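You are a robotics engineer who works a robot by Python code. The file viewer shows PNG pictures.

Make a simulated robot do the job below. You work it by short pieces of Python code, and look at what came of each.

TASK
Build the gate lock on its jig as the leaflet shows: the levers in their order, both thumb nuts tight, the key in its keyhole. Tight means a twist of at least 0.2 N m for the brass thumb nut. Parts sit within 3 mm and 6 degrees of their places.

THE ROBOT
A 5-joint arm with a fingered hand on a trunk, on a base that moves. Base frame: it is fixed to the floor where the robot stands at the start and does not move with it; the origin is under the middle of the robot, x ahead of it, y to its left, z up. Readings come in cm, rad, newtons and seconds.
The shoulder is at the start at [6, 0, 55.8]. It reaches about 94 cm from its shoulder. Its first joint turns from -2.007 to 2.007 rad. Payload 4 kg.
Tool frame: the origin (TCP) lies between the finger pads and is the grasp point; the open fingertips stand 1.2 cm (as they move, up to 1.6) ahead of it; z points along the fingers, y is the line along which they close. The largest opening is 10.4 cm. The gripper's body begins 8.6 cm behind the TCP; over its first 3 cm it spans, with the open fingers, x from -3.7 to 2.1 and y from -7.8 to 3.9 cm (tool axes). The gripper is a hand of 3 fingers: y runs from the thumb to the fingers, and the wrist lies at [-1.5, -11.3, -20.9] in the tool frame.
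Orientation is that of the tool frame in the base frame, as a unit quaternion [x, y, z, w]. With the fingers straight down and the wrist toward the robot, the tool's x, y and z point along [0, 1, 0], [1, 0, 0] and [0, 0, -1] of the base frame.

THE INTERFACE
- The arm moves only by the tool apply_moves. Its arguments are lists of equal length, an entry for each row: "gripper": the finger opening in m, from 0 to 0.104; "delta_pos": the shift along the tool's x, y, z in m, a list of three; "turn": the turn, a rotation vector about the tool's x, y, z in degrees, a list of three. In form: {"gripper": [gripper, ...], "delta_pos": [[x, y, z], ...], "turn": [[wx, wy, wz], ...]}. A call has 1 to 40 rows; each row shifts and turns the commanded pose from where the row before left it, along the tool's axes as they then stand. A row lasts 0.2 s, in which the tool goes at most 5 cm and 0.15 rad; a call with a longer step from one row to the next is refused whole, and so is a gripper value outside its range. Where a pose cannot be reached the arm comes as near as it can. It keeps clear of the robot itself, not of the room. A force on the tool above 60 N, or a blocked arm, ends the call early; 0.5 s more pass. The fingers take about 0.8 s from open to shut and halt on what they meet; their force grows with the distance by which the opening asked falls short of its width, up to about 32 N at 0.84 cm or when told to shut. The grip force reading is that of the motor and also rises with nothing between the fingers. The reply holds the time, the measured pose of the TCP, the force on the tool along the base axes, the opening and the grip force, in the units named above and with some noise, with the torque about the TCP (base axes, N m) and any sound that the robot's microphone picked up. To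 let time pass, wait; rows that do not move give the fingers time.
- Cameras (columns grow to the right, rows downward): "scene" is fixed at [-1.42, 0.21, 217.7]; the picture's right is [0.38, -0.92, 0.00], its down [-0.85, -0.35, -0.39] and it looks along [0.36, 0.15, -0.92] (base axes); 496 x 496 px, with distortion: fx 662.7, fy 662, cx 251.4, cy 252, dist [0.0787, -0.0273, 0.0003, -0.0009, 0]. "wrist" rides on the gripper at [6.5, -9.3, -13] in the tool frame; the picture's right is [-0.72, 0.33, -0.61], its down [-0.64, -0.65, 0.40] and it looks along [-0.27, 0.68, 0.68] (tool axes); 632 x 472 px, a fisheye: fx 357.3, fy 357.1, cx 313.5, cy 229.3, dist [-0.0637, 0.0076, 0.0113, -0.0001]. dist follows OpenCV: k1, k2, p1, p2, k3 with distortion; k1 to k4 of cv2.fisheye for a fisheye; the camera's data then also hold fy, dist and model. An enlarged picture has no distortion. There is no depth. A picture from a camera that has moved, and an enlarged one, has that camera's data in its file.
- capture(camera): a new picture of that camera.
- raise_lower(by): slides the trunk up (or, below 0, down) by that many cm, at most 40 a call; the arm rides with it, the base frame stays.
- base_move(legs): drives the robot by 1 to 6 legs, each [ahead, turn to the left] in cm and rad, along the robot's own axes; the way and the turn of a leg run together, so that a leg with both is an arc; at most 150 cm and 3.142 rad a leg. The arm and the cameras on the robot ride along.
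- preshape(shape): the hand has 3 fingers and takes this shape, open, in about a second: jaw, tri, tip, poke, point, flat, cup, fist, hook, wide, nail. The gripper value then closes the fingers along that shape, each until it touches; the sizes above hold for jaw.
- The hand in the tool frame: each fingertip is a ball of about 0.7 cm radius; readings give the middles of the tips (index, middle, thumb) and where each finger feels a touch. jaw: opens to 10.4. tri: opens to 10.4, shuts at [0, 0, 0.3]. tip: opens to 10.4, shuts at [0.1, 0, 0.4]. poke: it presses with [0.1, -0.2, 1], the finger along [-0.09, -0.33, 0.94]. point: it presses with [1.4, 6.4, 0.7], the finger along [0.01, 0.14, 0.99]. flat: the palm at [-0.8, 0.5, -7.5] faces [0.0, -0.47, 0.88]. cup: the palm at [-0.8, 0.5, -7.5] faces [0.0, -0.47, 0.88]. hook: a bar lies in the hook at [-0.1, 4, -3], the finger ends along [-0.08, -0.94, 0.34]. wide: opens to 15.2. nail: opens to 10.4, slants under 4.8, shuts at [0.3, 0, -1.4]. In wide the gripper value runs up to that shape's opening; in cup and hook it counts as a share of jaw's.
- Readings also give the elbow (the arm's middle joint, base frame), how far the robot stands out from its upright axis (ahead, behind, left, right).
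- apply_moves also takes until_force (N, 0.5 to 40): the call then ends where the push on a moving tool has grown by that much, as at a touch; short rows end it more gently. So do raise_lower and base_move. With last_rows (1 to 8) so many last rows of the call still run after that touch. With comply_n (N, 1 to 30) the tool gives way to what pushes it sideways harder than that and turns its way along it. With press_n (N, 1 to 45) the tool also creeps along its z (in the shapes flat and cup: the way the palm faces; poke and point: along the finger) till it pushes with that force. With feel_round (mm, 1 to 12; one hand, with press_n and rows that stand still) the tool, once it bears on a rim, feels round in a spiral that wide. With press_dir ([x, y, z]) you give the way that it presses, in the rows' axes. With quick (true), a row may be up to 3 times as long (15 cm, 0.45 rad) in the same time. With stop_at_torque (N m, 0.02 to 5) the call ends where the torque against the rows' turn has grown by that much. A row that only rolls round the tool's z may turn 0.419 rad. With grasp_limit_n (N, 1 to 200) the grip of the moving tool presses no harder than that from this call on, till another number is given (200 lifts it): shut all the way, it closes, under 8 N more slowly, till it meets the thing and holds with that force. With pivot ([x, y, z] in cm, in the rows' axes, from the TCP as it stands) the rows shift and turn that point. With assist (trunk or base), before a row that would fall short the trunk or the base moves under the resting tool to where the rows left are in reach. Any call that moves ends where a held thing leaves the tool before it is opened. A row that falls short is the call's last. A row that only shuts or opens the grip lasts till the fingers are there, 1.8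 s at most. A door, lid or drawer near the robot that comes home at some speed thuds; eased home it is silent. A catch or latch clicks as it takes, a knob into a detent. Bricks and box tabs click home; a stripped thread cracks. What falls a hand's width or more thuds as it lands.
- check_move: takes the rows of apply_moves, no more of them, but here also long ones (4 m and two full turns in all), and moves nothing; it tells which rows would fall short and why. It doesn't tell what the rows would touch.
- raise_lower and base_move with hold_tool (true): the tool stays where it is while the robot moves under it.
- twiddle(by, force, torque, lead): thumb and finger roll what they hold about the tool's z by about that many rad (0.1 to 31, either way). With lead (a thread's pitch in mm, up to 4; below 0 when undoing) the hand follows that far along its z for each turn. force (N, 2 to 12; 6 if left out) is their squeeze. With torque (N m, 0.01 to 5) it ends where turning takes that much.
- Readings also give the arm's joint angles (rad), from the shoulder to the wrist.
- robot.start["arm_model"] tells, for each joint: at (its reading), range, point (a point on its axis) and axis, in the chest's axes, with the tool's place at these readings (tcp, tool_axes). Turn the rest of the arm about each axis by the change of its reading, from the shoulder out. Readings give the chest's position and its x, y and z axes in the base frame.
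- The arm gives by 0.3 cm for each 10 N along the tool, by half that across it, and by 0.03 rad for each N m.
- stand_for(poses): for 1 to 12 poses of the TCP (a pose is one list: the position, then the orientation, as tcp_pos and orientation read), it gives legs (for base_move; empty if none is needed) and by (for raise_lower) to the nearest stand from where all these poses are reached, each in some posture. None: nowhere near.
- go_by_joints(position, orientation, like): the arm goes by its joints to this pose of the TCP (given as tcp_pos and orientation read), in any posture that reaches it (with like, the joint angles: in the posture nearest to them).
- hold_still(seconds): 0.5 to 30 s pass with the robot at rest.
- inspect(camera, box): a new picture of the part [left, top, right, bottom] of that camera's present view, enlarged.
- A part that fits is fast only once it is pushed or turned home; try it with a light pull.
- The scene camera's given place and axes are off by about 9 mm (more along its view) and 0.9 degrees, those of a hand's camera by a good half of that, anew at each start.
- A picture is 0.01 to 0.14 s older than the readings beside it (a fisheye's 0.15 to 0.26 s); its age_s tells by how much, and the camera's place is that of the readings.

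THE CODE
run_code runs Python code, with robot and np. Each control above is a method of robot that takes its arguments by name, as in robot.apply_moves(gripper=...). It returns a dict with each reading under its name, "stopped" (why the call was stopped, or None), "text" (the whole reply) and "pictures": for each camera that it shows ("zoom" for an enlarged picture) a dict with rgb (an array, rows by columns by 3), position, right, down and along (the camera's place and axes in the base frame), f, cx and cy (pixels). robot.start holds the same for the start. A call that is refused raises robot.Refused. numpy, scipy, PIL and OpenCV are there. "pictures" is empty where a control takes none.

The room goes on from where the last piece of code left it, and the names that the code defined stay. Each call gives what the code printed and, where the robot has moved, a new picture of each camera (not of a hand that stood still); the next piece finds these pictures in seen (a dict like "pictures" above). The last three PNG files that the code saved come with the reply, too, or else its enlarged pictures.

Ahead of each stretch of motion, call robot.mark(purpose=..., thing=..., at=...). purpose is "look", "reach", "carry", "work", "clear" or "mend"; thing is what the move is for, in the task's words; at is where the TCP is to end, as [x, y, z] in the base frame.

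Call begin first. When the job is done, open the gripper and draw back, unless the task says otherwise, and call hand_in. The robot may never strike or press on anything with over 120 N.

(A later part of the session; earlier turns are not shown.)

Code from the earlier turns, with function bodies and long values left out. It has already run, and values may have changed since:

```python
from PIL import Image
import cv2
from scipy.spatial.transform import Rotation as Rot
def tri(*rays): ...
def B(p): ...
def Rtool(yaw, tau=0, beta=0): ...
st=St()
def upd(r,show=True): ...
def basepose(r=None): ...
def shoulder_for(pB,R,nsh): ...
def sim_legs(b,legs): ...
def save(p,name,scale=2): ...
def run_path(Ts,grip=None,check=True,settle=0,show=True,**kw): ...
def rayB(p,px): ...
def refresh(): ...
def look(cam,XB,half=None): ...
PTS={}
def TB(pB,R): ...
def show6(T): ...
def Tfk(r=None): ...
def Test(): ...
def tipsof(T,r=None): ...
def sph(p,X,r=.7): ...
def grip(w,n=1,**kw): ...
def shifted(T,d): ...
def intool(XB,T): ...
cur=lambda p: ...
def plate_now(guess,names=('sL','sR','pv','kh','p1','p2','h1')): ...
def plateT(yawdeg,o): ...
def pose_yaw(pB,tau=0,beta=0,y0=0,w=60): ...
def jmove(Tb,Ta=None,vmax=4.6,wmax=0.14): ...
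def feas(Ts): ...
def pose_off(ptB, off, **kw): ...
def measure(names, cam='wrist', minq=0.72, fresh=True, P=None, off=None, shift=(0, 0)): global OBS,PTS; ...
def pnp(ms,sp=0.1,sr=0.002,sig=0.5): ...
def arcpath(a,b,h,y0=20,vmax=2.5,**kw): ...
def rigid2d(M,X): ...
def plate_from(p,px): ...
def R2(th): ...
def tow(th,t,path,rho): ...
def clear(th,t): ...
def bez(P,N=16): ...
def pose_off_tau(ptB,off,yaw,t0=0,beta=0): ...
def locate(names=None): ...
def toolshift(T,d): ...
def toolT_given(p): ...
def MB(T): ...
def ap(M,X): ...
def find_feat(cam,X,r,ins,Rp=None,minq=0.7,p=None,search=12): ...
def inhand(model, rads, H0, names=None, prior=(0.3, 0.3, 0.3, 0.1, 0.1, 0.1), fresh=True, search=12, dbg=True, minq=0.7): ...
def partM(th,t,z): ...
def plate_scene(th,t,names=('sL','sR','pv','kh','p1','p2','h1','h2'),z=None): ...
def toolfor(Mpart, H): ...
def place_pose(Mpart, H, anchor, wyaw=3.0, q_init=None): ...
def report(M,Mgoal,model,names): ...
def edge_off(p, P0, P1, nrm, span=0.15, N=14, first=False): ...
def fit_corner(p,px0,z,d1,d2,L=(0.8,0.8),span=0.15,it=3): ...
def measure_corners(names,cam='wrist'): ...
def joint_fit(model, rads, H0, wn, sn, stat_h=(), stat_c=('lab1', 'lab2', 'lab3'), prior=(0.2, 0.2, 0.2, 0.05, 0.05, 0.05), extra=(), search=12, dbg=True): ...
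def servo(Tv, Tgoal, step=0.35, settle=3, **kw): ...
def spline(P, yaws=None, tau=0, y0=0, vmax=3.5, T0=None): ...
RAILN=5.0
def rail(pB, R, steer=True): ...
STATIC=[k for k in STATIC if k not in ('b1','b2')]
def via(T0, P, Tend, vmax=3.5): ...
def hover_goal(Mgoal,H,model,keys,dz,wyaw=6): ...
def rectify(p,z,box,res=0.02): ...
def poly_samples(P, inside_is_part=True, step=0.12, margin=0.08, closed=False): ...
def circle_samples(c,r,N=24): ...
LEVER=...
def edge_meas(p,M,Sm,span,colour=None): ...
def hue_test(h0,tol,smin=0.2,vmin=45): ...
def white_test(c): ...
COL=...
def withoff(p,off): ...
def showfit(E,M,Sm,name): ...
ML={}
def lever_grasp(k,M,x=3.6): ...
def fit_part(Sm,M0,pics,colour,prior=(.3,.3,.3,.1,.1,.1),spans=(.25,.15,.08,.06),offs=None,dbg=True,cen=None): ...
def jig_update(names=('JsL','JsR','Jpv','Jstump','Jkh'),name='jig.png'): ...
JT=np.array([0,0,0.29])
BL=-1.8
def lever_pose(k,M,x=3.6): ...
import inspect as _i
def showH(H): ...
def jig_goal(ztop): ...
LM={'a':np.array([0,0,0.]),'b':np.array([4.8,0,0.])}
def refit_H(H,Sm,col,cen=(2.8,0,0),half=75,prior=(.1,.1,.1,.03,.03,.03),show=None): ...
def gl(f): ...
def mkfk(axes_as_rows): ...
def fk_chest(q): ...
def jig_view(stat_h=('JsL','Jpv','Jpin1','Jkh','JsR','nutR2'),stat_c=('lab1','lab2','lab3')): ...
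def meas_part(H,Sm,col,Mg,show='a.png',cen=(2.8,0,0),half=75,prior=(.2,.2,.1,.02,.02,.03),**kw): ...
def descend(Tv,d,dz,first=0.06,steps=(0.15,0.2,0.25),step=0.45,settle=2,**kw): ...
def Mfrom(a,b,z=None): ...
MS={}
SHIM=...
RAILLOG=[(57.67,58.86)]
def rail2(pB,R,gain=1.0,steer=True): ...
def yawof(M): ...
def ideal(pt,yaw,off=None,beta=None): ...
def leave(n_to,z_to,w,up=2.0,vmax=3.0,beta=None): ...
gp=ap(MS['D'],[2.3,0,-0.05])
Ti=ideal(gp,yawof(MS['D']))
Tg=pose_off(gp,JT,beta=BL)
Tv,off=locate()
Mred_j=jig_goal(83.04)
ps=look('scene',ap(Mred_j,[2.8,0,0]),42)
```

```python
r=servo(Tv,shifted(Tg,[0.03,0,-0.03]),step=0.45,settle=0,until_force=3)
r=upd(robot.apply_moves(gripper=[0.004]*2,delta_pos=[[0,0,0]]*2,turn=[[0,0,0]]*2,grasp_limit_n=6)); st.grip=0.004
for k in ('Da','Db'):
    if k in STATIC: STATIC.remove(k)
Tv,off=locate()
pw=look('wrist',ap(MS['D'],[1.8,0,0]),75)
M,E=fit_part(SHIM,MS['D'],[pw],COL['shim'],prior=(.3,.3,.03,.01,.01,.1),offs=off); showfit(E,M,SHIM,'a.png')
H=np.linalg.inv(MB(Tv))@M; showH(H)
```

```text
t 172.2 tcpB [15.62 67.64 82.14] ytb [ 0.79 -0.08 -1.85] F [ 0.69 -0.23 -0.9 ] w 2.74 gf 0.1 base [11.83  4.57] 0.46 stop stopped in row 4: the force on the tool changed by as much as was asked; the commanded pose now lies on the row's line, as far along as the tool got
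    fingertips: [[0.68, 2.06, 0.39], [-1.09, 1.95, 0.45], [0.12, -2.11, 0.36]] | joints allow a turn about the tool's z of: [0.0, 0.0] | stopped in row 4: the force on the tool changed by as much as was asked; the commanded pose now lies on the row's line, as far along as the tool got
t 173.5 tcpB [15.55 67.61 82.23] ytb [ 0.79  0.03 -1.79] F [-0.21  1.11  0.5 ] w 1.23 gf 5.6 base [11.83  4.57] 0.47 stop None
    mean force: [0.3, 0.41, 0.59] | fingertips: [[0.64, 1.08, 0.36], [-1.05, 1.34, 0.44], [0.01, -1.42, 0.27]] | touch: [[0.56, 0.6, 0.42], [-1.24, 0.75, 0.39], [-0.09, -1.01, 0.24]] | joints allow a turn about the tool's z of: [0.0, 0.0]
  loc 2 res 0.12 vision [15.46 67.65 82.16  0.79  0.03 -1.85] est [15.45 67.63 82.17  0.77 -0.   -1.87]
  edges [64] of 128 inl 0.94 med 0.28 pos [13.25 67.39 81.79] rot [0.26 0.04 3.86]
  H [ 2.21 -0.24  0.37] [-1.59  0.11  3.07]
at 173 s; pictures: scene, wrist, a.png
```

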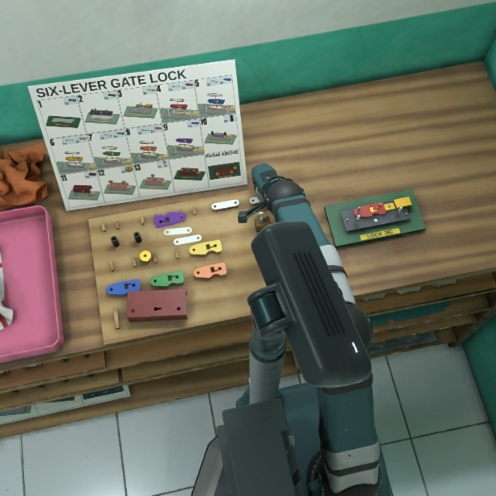

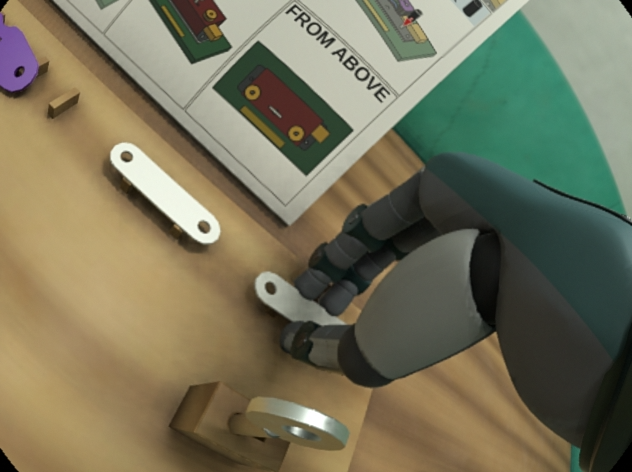

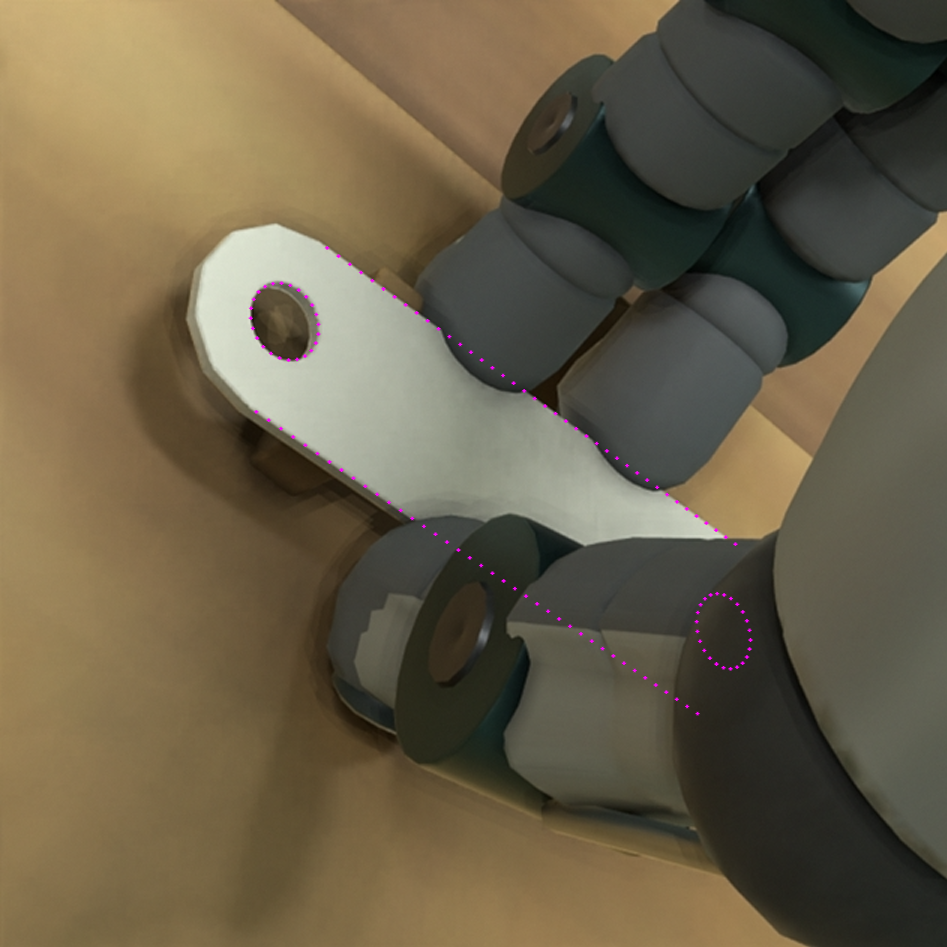

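```python
Mg=jig_goal(85.40+0.13); Td=toolfor(Mg,H)
robot.mark(purpose='carry',thing='shim',at=Td[:3,3].tolist())
Ta=Test(); p=B(Ta[:3,3]); Te=pose_yaw(np.array([p[0],p[1]-1.5,87.5]),tau=0,beta=BL)
r=run_path(via(Ta,[p+[0,0,1.0]],Te,vmax=1.6),settle=1)
H1=refit_H(H,SHIM,COL['shim'],cen=(1.8,0,0),prior=(.15,.15,.05,.03,.02,.06),show='a.png')
```

```text
t 174.8 tcpB [15.44 66.23 87.52] ytb [ 0.79  0.18 -1.84] F [-0.25  0.17  0.3 ] w 1.17 gf 5.6 base [11.83  4.56] 0.46 stop None
    fingertips: [[0.64, 1.08, 0.36], [-1.08, 1.2, 0.36], [-0.14, -1.55, 0.34]] | touch: [[0.56, 0.61, 0.39], [-1.19, 0.66, 0.42], [-0.03, -1.01, 0.28]] | joints allow a turn about the tool's z of: [0.0, 0.0]
  edges [61] of 128 inl 0.87 med 0.34 pos [13.14 65.82 87.05] rot [-1.28 -0.02  3.39]
  H [ 2.22 -0.26  0.38] [-3.11  0.01  2.65]
at 175 s; pictures: scene, wrist, a.png
```

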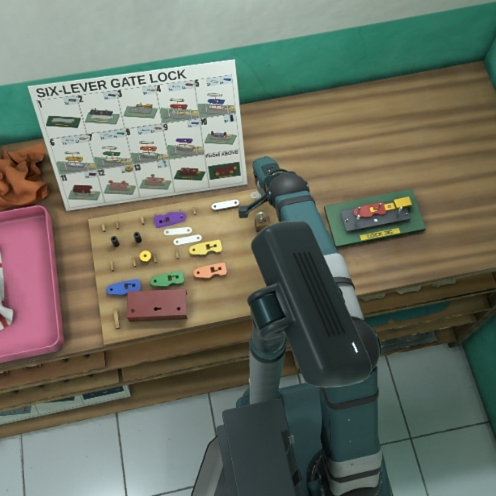

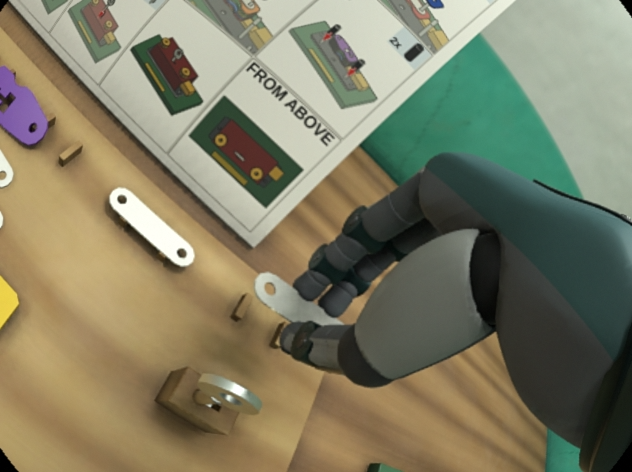

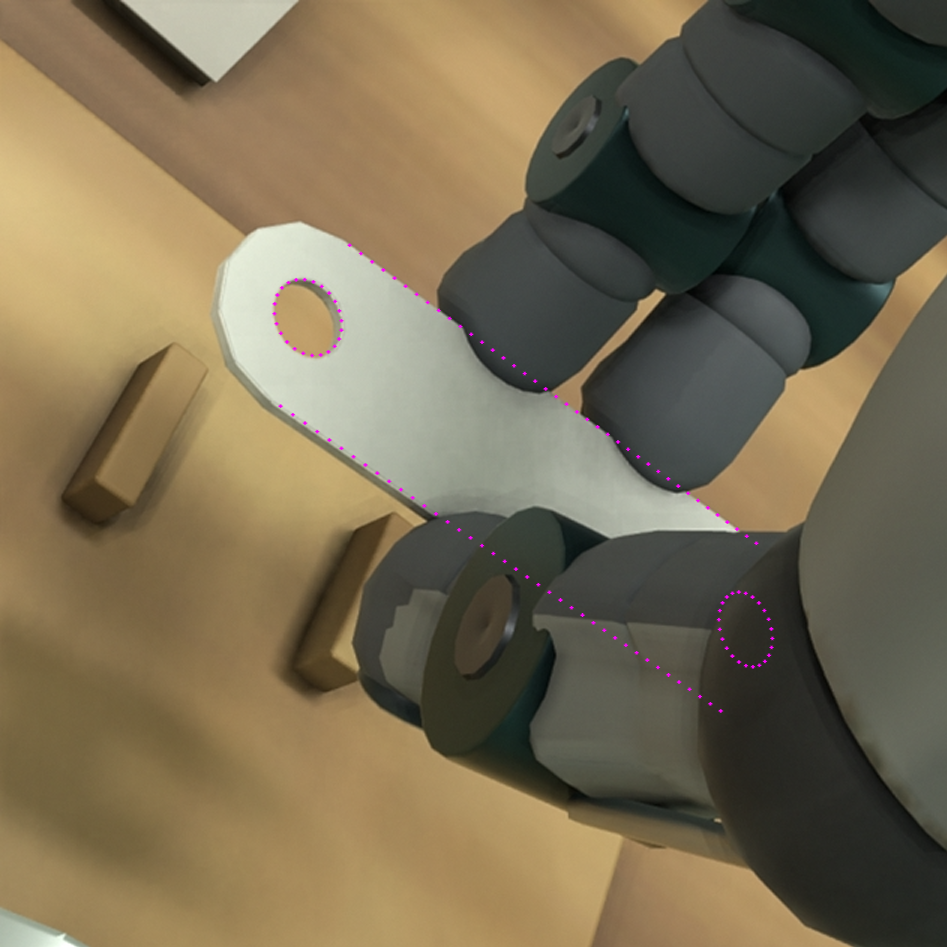

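```python
H=H1.copy(); 
def levelH(H,roll=None,pitch=None):
    e=Rot.from_matrix(np.diag([-1,1,-1])@H[:3,:3]).as_euler('xyz',degrees=True)
    if roll is not None: e[0]=roll
    if pitch is not None: e[1]=pitch
    H2=H.copy(); H2[:3,:3]=np.diag([-1,1,-1])@Rot.from_euler('xyz',e,degrees=True).as_matrix(); return H2
H=levelH(H,roll=-2.0)
Td=toolfor(Mg,H)
r=rail2(B(Td[:3,3]),Td[:3,:3])
Th=hover_goal(Mg,H,LM,['a','b'],0.42); print(show6(Th))
Ta=Test(); e=B(Th[:3,3])
r=run_path(via(Ta,[e+[0,0.7,0.8]],Th,vmax=2.2),settle=3)
Tv,M,H2=meas_part(H,SHIM,COL['shim'],Mg,cen=(1.8,0,0),prior=(.2,.2,.1,.02,.02,.03))
```

```text
rail 19.38 -0.015 (np.float64(19.38), np.float64(19.51))
t 176.7 tcpB [36.04 66.13 87.49] ytb [-0.29  0.04 -1.79] F [ 0.11 -0.2  -0.4 ] w 1.16 gf 6.1 base [31.34  4.69] -0.53 stop None
    fingertips: [[0.64, 1.08, 0.36], [-1.08, 1.2, 0.36], [-0.14, -1.55, 0.34]] | touch: [[0.63, 0.66, 0.29], [-1.09, 0.63, 0.39], [0.03, -0.98, 0.32]]
[37.97 59.15 86.34 -2.5   0.18 -2.  ]
t 178.4 tcpB [38.02 59.14 86.27] ytb [-2.33 -0.07 -2.  ] F [ 0.07 -1.14 -0.3 ] w 1.16 gf 6.0 base [31.34  4.69] -0.51 stop None
    mean force: [-0.19, 0.2, -0.23] | fingertips: [[0.64, 1.08, 0.36], [-1.08, 1.2, 0.36], [-0.11, -1.58, 0.29]] | touch: [[0.6, 0.6, 0.33], [-1.08, 0.73, 0.33], [0.0, -0.97, 0.29]] | joints allow a turn about the tool's z of: [0.0, 0.0]
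  jig ['lab1', 'lab2', 'JsL', 'Jpin1', 'Jkh', 'JsR'] res 0.6 vision [38.01 59.21 86.21 -2.28  0.05 -2.12] est [38.06 59.12 86.31 -2.42  0.07 -1.99]
  edges [62, 50] of 128 inl 0.96 med 0.21 pos [35.82 59.03 85.8 ] rot [ 0.17 -0.13  0.78]
  part rot [ 0.17 -0.13  0.78] goal yaw 0.15 {'a': [0.08, 0.035, 0.273], 'b': [0.08, 0.088, 0.284]}
  H [ 2.19 -0.28  0.4 ] [-1.95 -0.07  3.06]
at 178 s; pictures: scene, wrist, a.png
```

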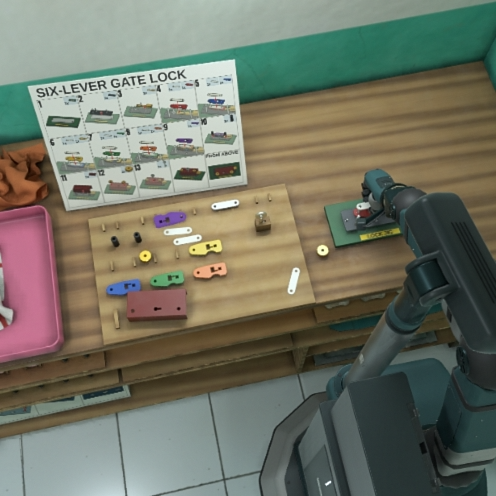

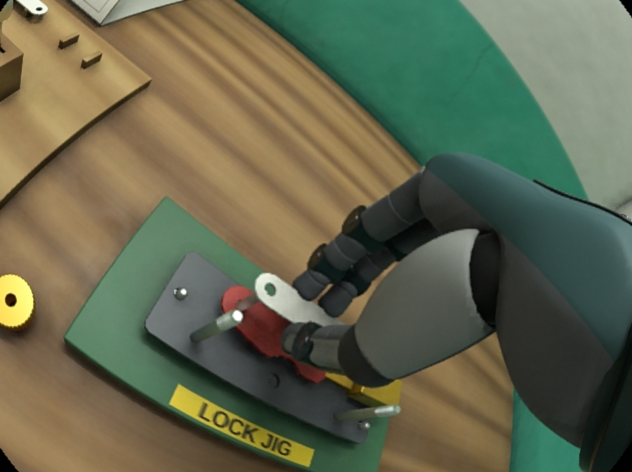

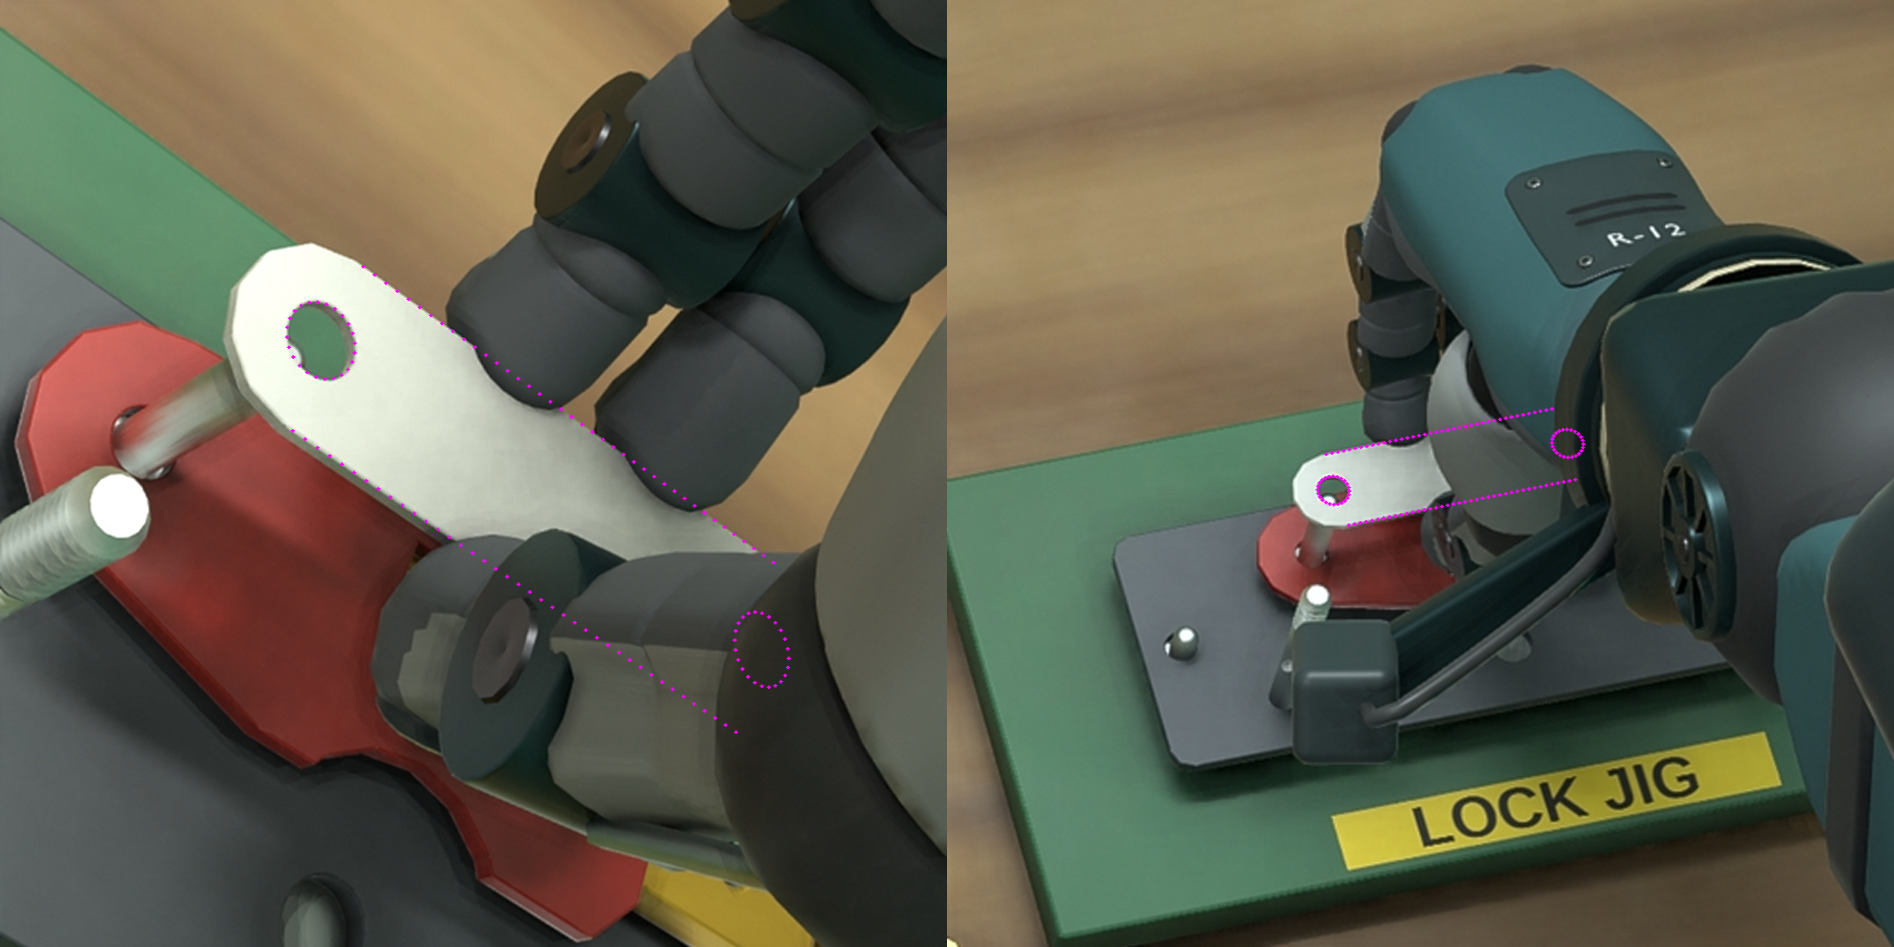

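```python
r=descend(Tv,[-0.08,-0.06],1.7,first=0.1,until_force=2.5)
Tv,M,H2=meas_part(H2,SHIM,COL['shim'],Mg,cen=(1.8,0,0),prior=(.3,.3,.3,.1,.1,.05))
```

```text
t 180.4 tcpB [37.83 59.11 84.67] ytb [-2.33 -0.07 -2.  ] F [ 0.7   0.13 -0.6 ] w 1.15 gf 5.9 base [31.35  4.68] -0.51 stop None
    mean force: [0.22, -0.35, 0.22] | fingertips: [[0.64, 1.08, 0.36], [-1.08, 1.2, 0.36], [-0.02, -1.6, 0.18]] | touch: [[0.55, 0.62, 0.39], [-1.13, 0.75, 0.61], [0.01, -1.02, 0.26]] | joints allow a turn about the tool's z of: [0.0, 0.0]
  jig ['lab1', 'lab2', 'JsL', 'Jpin1', 'Jkh', 'JsR'] res 0.91 vision [37.91 59.17 84.59 -2.25  0.11 -2.03] est [37.85 59.1  84.69 -2.35  0.11 -1.99]
  edges [41, 34] of 128 inl 0.81 med 0.79 pos [35.89 58.96 84.37] rot [-8.29  3.4  -0.76]
  part rot [-8.29  3.4  -0.76] goal yaw 0.15 {'a': [0.155, -0.035, -1.164], 'b': [0.147, -0.111, -1.449]}
  H [ 2.   -0.3   0.21] [-10.33   3.34   1.36]
at 180 s; pictures: scene, wrist, a.png
```

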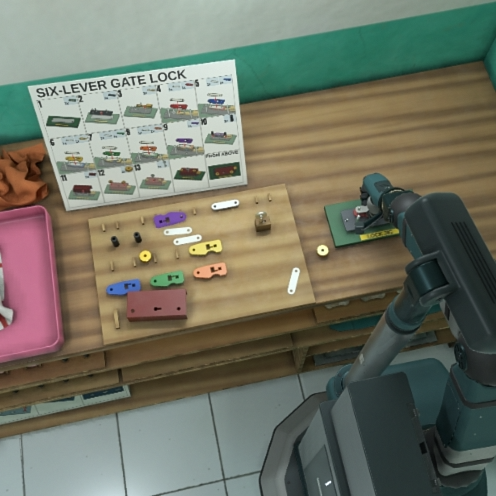

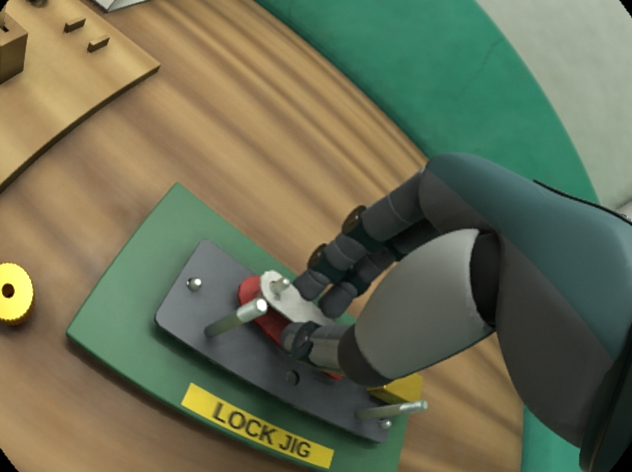

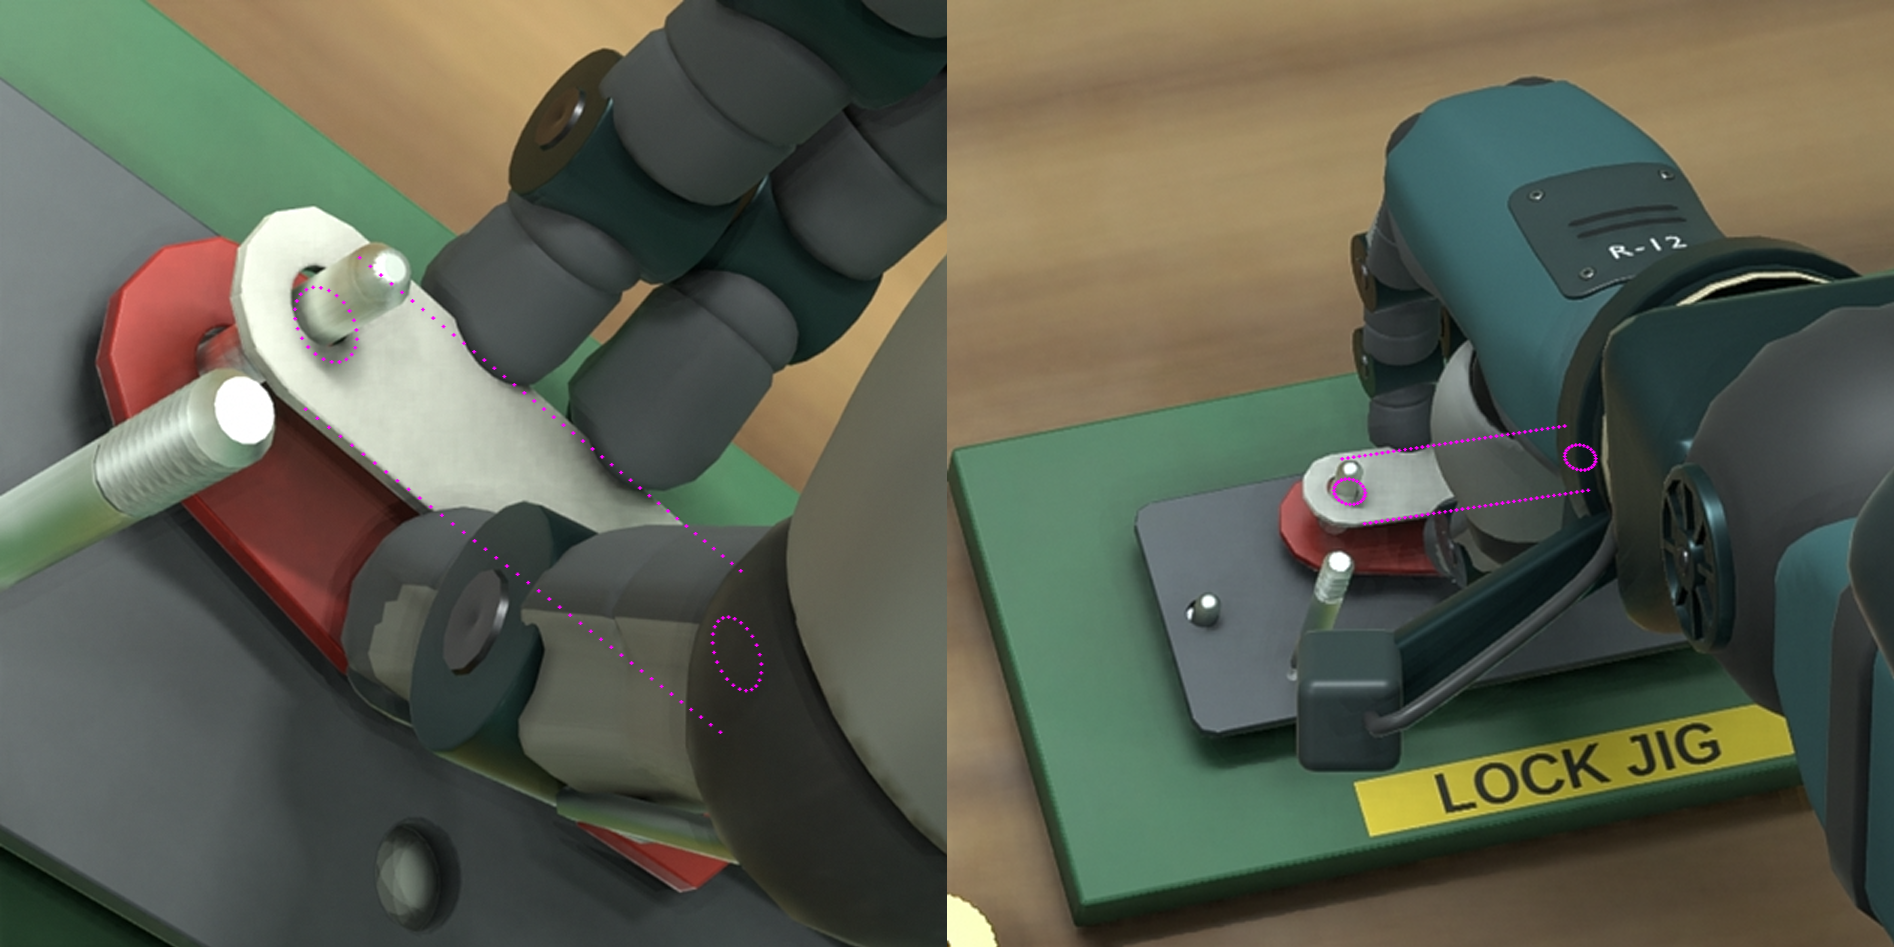

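```python
Tv,off=jig_view()
pw=look('wrist',ap(Mg,[1.8,0,-1.2]),75); ps=look('scene',ap(Mg,[1.8,0,-1.2]),42)
for pit,zz in ((7,84.55),(10,84.65)):
    M0=jig_goal(zz); M0[:3,:3]=M0[:3,:3]@Rot.from_euler('y',pit,degrees=True).as_matrix()
    M,E=fit_part(SHIM,M0,[pw,ps],COL['shim'],prior=(.3,.3,.3,.1,.1,.05),offs=off); report(M,Mg,LM,['a','b'])
showfit(E,M,SHIM,'a.png')
```

```text
jig ['lab1', 'lab2', 'JsL', 'Jpin1', 'Jkh', 'JsR'] res 0.89 vision [37.91 59.17 84.59 -2.25  0.11 -2.03] est [37.85 59.1  84.69 -2.35  0.11 -1.99]
  edges [48, 47] of 128 inl 0.85 med 0.4 pos [35.74 59.   84.49] rot [-2.11  7.61 -0.19]
  part rot [-2.11  7.61 -0.19] goal yaw 0.15 {'a': [0.005, -0.002, -1.045], 'b': [-0.038, -0.031, -1.68]}
  edges [48, 47] of 128 inl 0.86 med 0.35 pos [35.74 58.99 84.49] rot [-1.97  8.36  0.36]
  part rot [-1.97  8.36  0.36] goal yaw 0.15 {'a': [0.002, -0.006, -1.039], 'b': [-0.05, 0.011, -1.737]}
at 180 s; pictures: a.png
```

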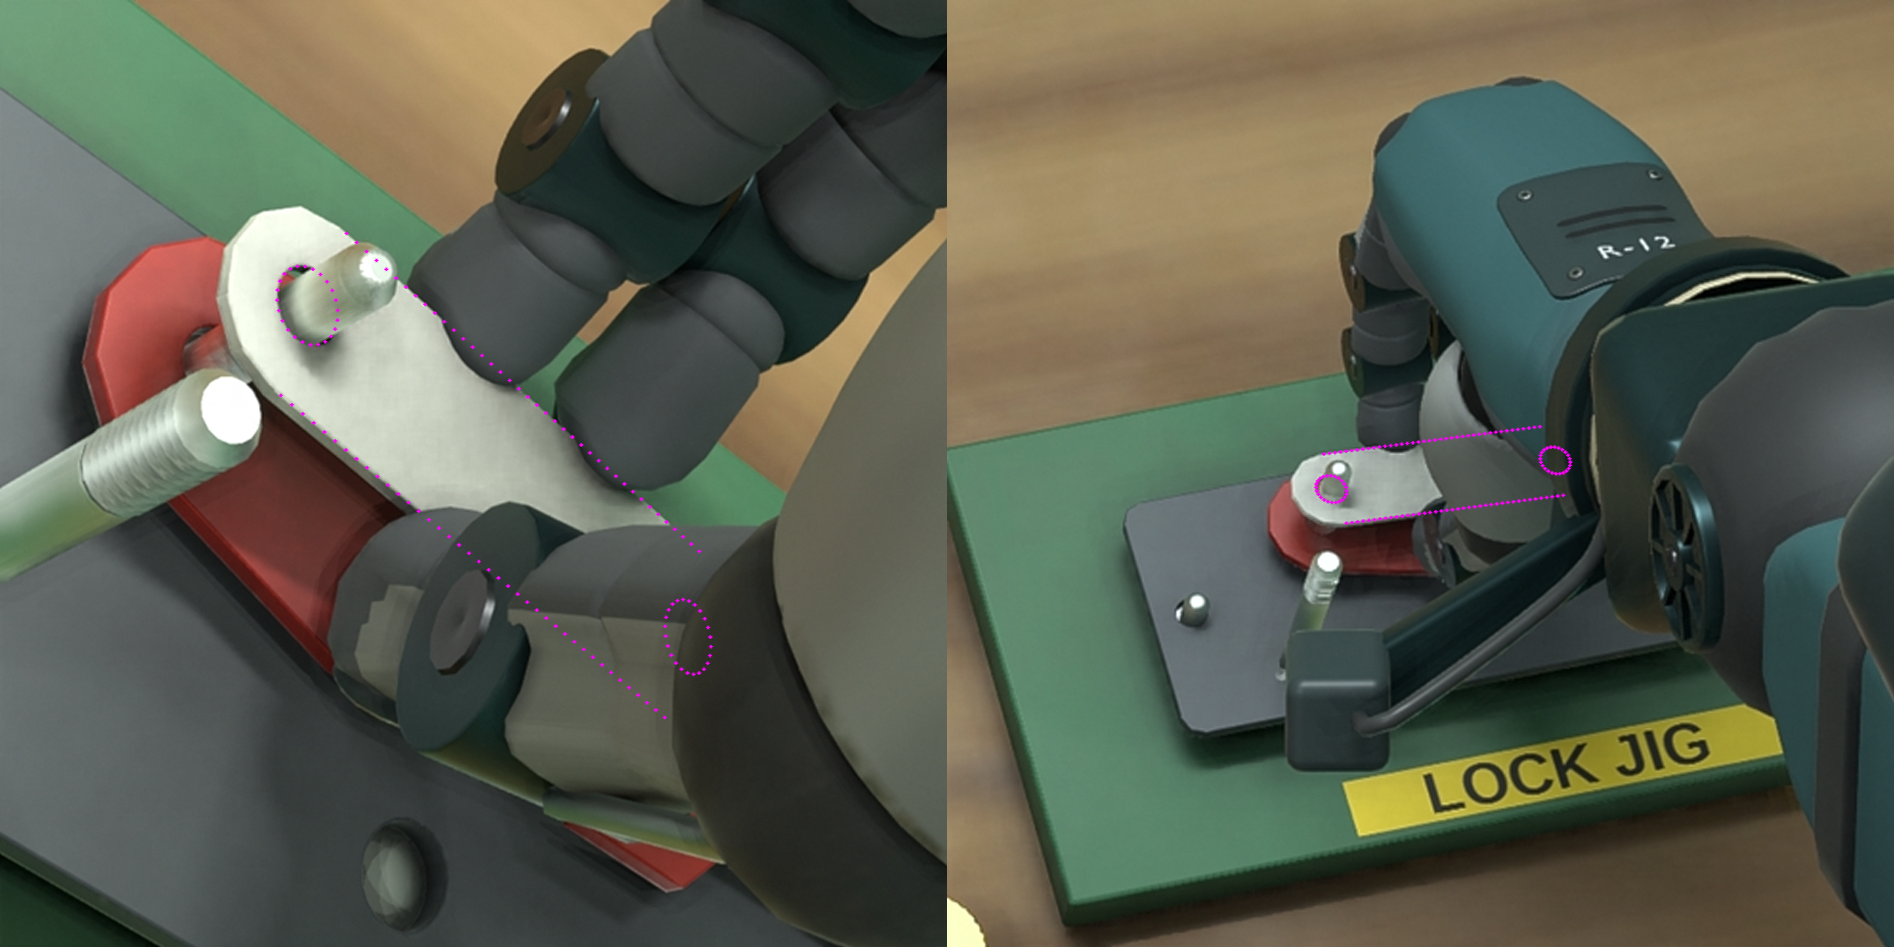

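```python
refresh()
ps=look('scene',np.array([-15,49,82.]),48)
def gridimg(p,z,box,res=0.02):
    im=rectify(p,z,box,res).copy()
    for uu in range(int(np.ceil(box[0])),int(box[2])+1):
        x=int((uu-box[0])/res); cv2.line(im,(x,0),(x,8),(0,255,255),1); cv2.putText(im,str(uu),(x-10,20),0,0.38,(0,255,255),1)
        for nn in range(int(np.ceil(box[1])),int(box[3])+1): cv2.circle(im,(x,int((box[3]-nn)/res)),1,(0,255,255),-1)
    for nn in range(int(np.ceil(box[1])),int(box[3])+1): cv2.putText(im,str(nn),(0,int((box[3]-nn)/res)+4),0,0.38,(0,255,255),1)
    return im
Image.fromarray(gridimg(ps,84.08,(-25,40,-4,56))).save('g1.png')
Image.fromarray(gridimg(ps,81.8,(-25,40,-4,56))).save('g2.png')
save(ps,'g3.png')
```

```text
at 180 s; pictures: g1.png, g2.png, g3.png
```

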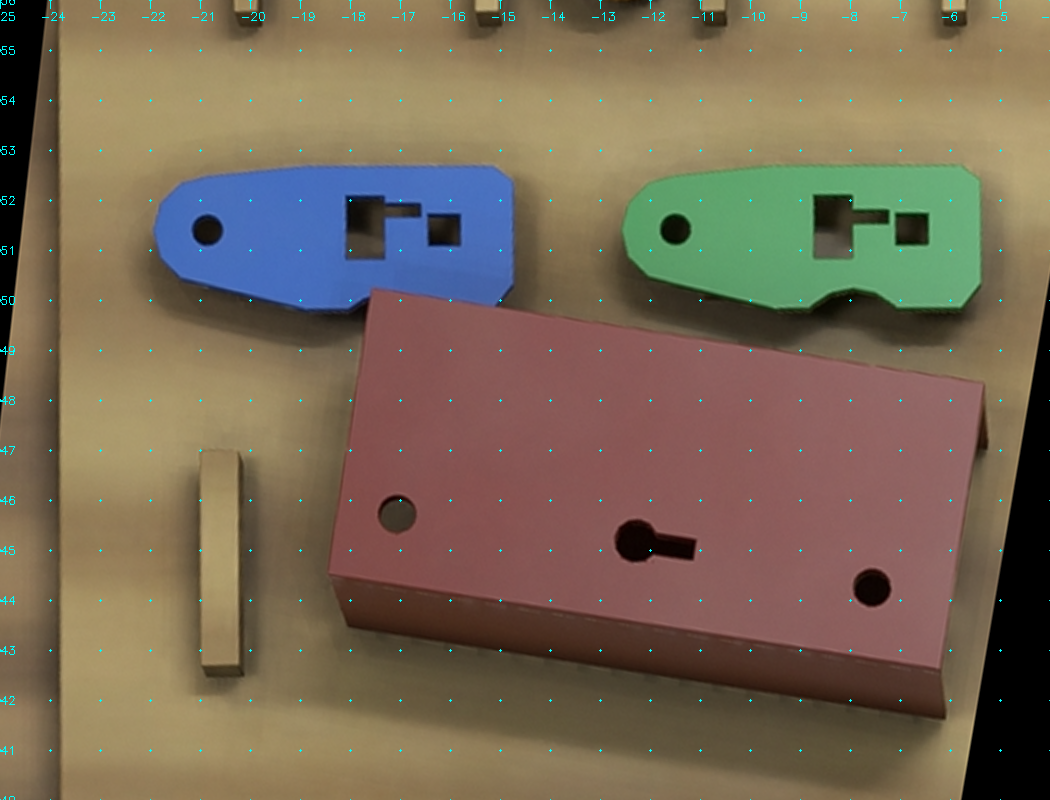

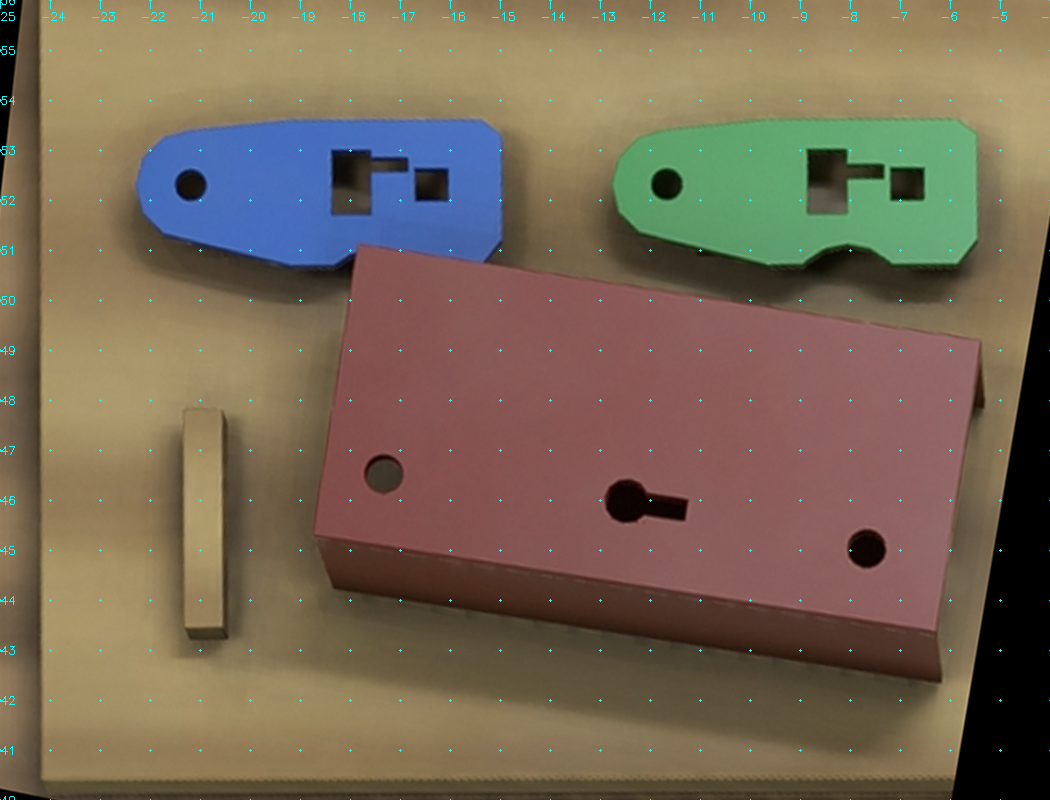

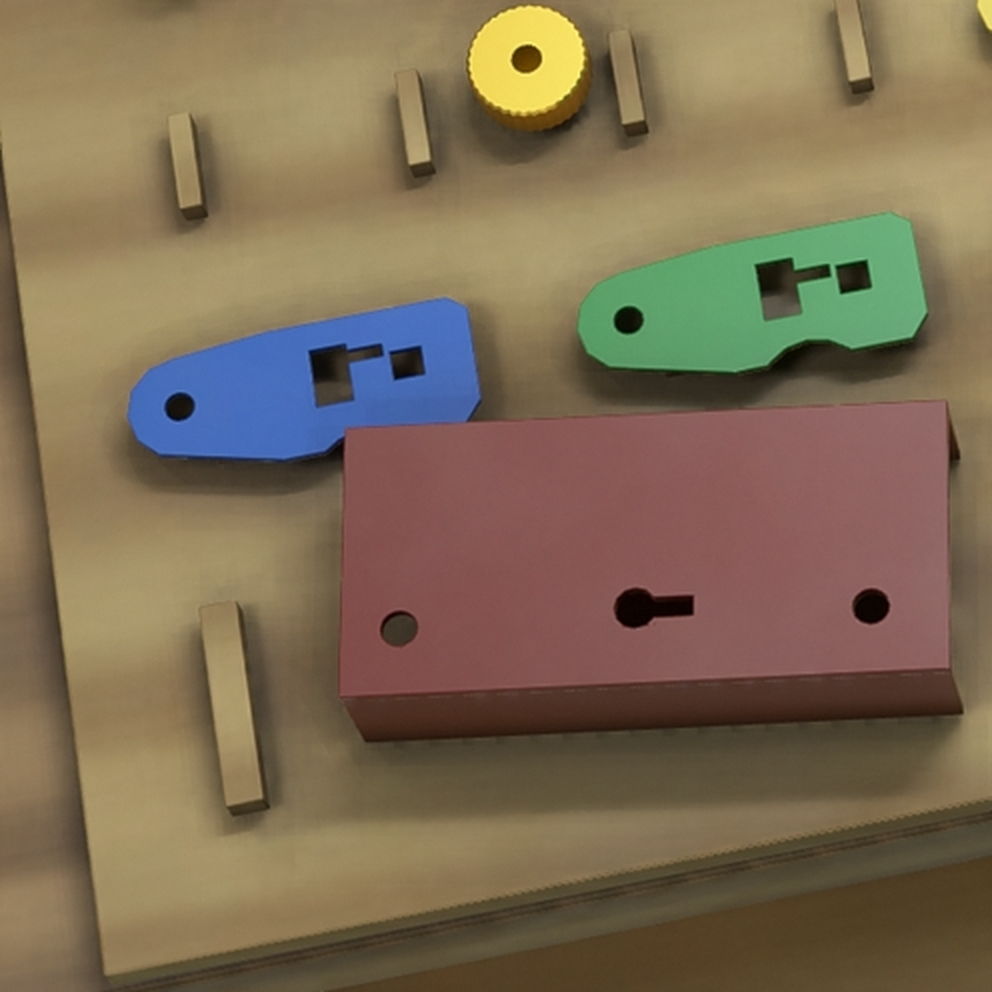

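```python
Mt=MB(Tv)
pw=withoff(look('wrist',ap(Mt,[0.5,-2.2,-1.5]),60),off); ps=look('scene',ap(Mt,[0.5,-2.2,-1.5]),25)
save(pw,'a.png',1.5); save(ps,'b.png',2); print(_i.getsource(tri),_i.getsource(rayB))
```

```text
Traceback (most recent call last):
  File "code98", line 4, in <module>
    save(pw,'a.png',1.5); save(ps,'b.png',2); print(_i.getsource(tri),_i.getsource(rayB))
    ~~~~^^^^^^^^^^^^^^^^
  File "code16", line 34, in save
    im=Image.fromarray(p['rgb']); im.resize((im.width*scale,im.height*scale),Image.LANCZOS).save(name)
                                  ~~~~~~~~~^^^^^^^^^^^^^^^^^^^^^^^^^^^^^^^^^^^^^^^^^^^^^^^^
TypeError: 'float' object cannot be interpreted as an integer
at 180 s; pictures: 1024_zoom.png, 1025_zoom.png
```

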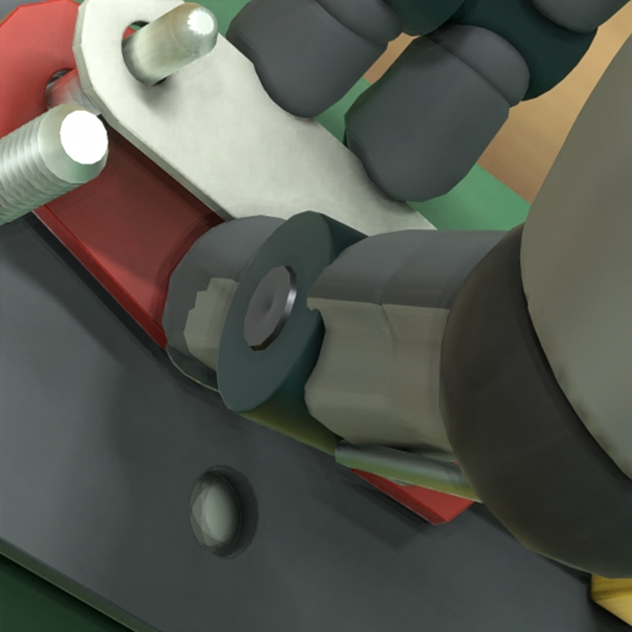

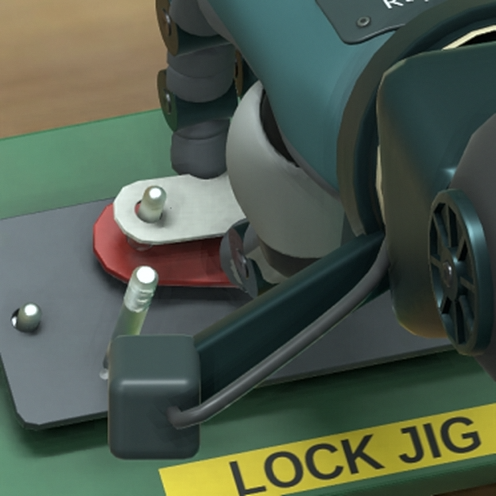

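```python
def tri2(r1,r2):
    A=np.zeros((3,3)); b=np.zeros(3)
    for o,d in (r1,r2):
        d=d/np.linalg.norm(d); P=np.eye(3)-np.outer(d,d); A+=P; b+=P@o
    X=np.linalg.solve(A,b); o,d=r1; d=d/np.linalg.norm(d); return X,np.linalg.norm((X-o)-((X-o)@d)*d)
X,e=tri2(rayB(pw,[268,308]),rayB(ps,[237,247])); Xt=ap(np.linalg.inv(Mt),X); print(Xt,e)
def on_tool_x(p,px,x):
    o,d=rayB(p,px); o=ap(np.linalg.inv(Mt),o); d=Mt[:3,:3].T@d; return o+d*(x-o[0])/d[0]
for px in ([310,212],[228,405],[222,340],[335,250],[290,390],[330,330]): print(px,on_tool_x(pw,px,Xt[0]-0.08))
for xx in (-0.6,-0.8,-1.0): print(xx,on_tool_x(pw,[335,455],xx))
print(st.r['fingertips'])
```

```text
[ 0.64 -2.16 -1.16] 0.1829810914917581
[310, 212] [ 0.56 -1.37 -1.19]
[228, 405] [ 0.56 -3.21 -1.08]
[222, 340] [ 0.56 -2.51 -0.55]
[335, 250] [ 0.56 -1.92 -1.83]
[290, 390] [ 0.56 -3.22 -1.93]
[330, 330] [ 0.56 -2.75 -2.19]
-0.6 [-0.6  -2.98 -1.01]
-0.8 [-0.8  -2.83 -0.7 ]
-1.0 [-1.   -2.68 -0.38]
[[0.64, 1.08, 0.36], [-1.08, 1.2, 0.36], [-0.02, -1.6, 0.18]]
at 180 s; pictures: none, as the robot has not moved
```

```python
robot.mark(purpose='clear',thing='shim',at=(st.r['tcp_pos']+np.array([0,0,4.])).tolist())
r=grip(0.022)
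gp=ap(ML['blue'],[2.27,(1.28-1.6)/2,-0.11]); Ti=ideal(gp,yawof(ML['blue']))
Ta=Test(); p=B(Ta[:3,3]); Te=pose_yaw(np.array([p[0],B(Ti[:3,3])[1],89.0]),tau=0,beta=BL)
r=run_path(via(Ta,[p+[0,0,2.5],p+[0,-0.8,4.1]],Te,vmax=2.6),grip=0.036)
robot.mark(purpose='reach',thing='blue lever',at=Ti[:3,3].tolist())
r=rail2(B(Ti[:3,3]),Ti[:3,:3])
Tg=pose_off(gp,JT,beta=BL); print(show6(Tg))
r=run_path(via(Test(),[],shifted(Tg,[0,0,2.9]),vmax=2.2),settle=2)
Tv,off=locate()
jig_update(names=('JsL','JsR','Jpv','Jstump','Jkh'))
```

```text
t 181.5 tcpB [37.8  59.11 84.68] ytb [-2.34  0.09 -2.05] F [ 0.28  0.41 -0.3 ] w 2.15 gf 0.0 base [31.34  4.69] -0.5 stop None
    mean force: [0.04, -0.43, -0.06] | fingertips: [[0.58, 1.81, 0.36], [-1.09, 1.75, 0.36], [-0.03, -1.94, 0.32]] | joints allow a turn about the tool's z of: [0.0, 0.0]
t 183.2 tcpB [37.81 52.21 88.76] ytb [-2.34 -0.03 -1.85] F [ 0.    0.36 -0.6 ] w 3.5 gf 0.1 base [31.34  4.7 ] -0.5 stop None
    fingertips: [[0.58, 2.52, 0.36], [-1.15, 2.43, 0.43], [0.0, -2.61, 0.31]] | joints allow a turn about the tool's z of: [0.0, 0.0]
  rail -54.64 0.014 (np.float64(-54.64), np.float64(-53.89))
t 186.2 tcpB [-16.61  52.47  88.93] ytb [-1.67  0.01 -1.69] F [-0.12 -0.53 -0.2 ] w 3.5 gf 0.1 base [-22.55   4.79] 0.28 stop None
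    fingertips: [[0.58, 2.52, 0.36], [-1.15, 2.43, 0.43], [0.0, -2.61, 0.31]]
[-18.9   52.11  82.05   1.01  -0.    -1.8 ]
t 187.5 tcpB [-18.64  52.08  84.85] ytb [ 1.05  0.07 -1.9 ] F [-0.13  0.33 -0.4 ] w 3.5 gf 0.1 base [-22.5   4.8] 0.22 stop None
    mean force: [0.05, -0.01, -0.03] | fingertips: [[0.58, 2.52, 0.36], [-1.15, 2.43, 0.43], [0.0, -2.61, 0.31]] | joints allow a turn about the tool's z of: [0.0, 0.0]
  loc 5 res 1.21 vision [-18.84  51.96  85.01   1.03   0.11  -1.79] est [-18.77  52.07  84.91   0.95   0.07  -1.93]
   JsL [34.59 56.37 86.93] moved [-0.   -0.01]
   JsR [44.21 56.43 86.93] moved [ 0. -0.]
   Jpv [35.76 59.   85.38] moved [-0.  0.]
   Jstump [40.5  59.01 85.4 ] moved [-0.  0.]
   Jkh [39.39 56.6  82.32] moved [-0. -0.]
at 187 s; pictures: scene, wrist, jig.png
```

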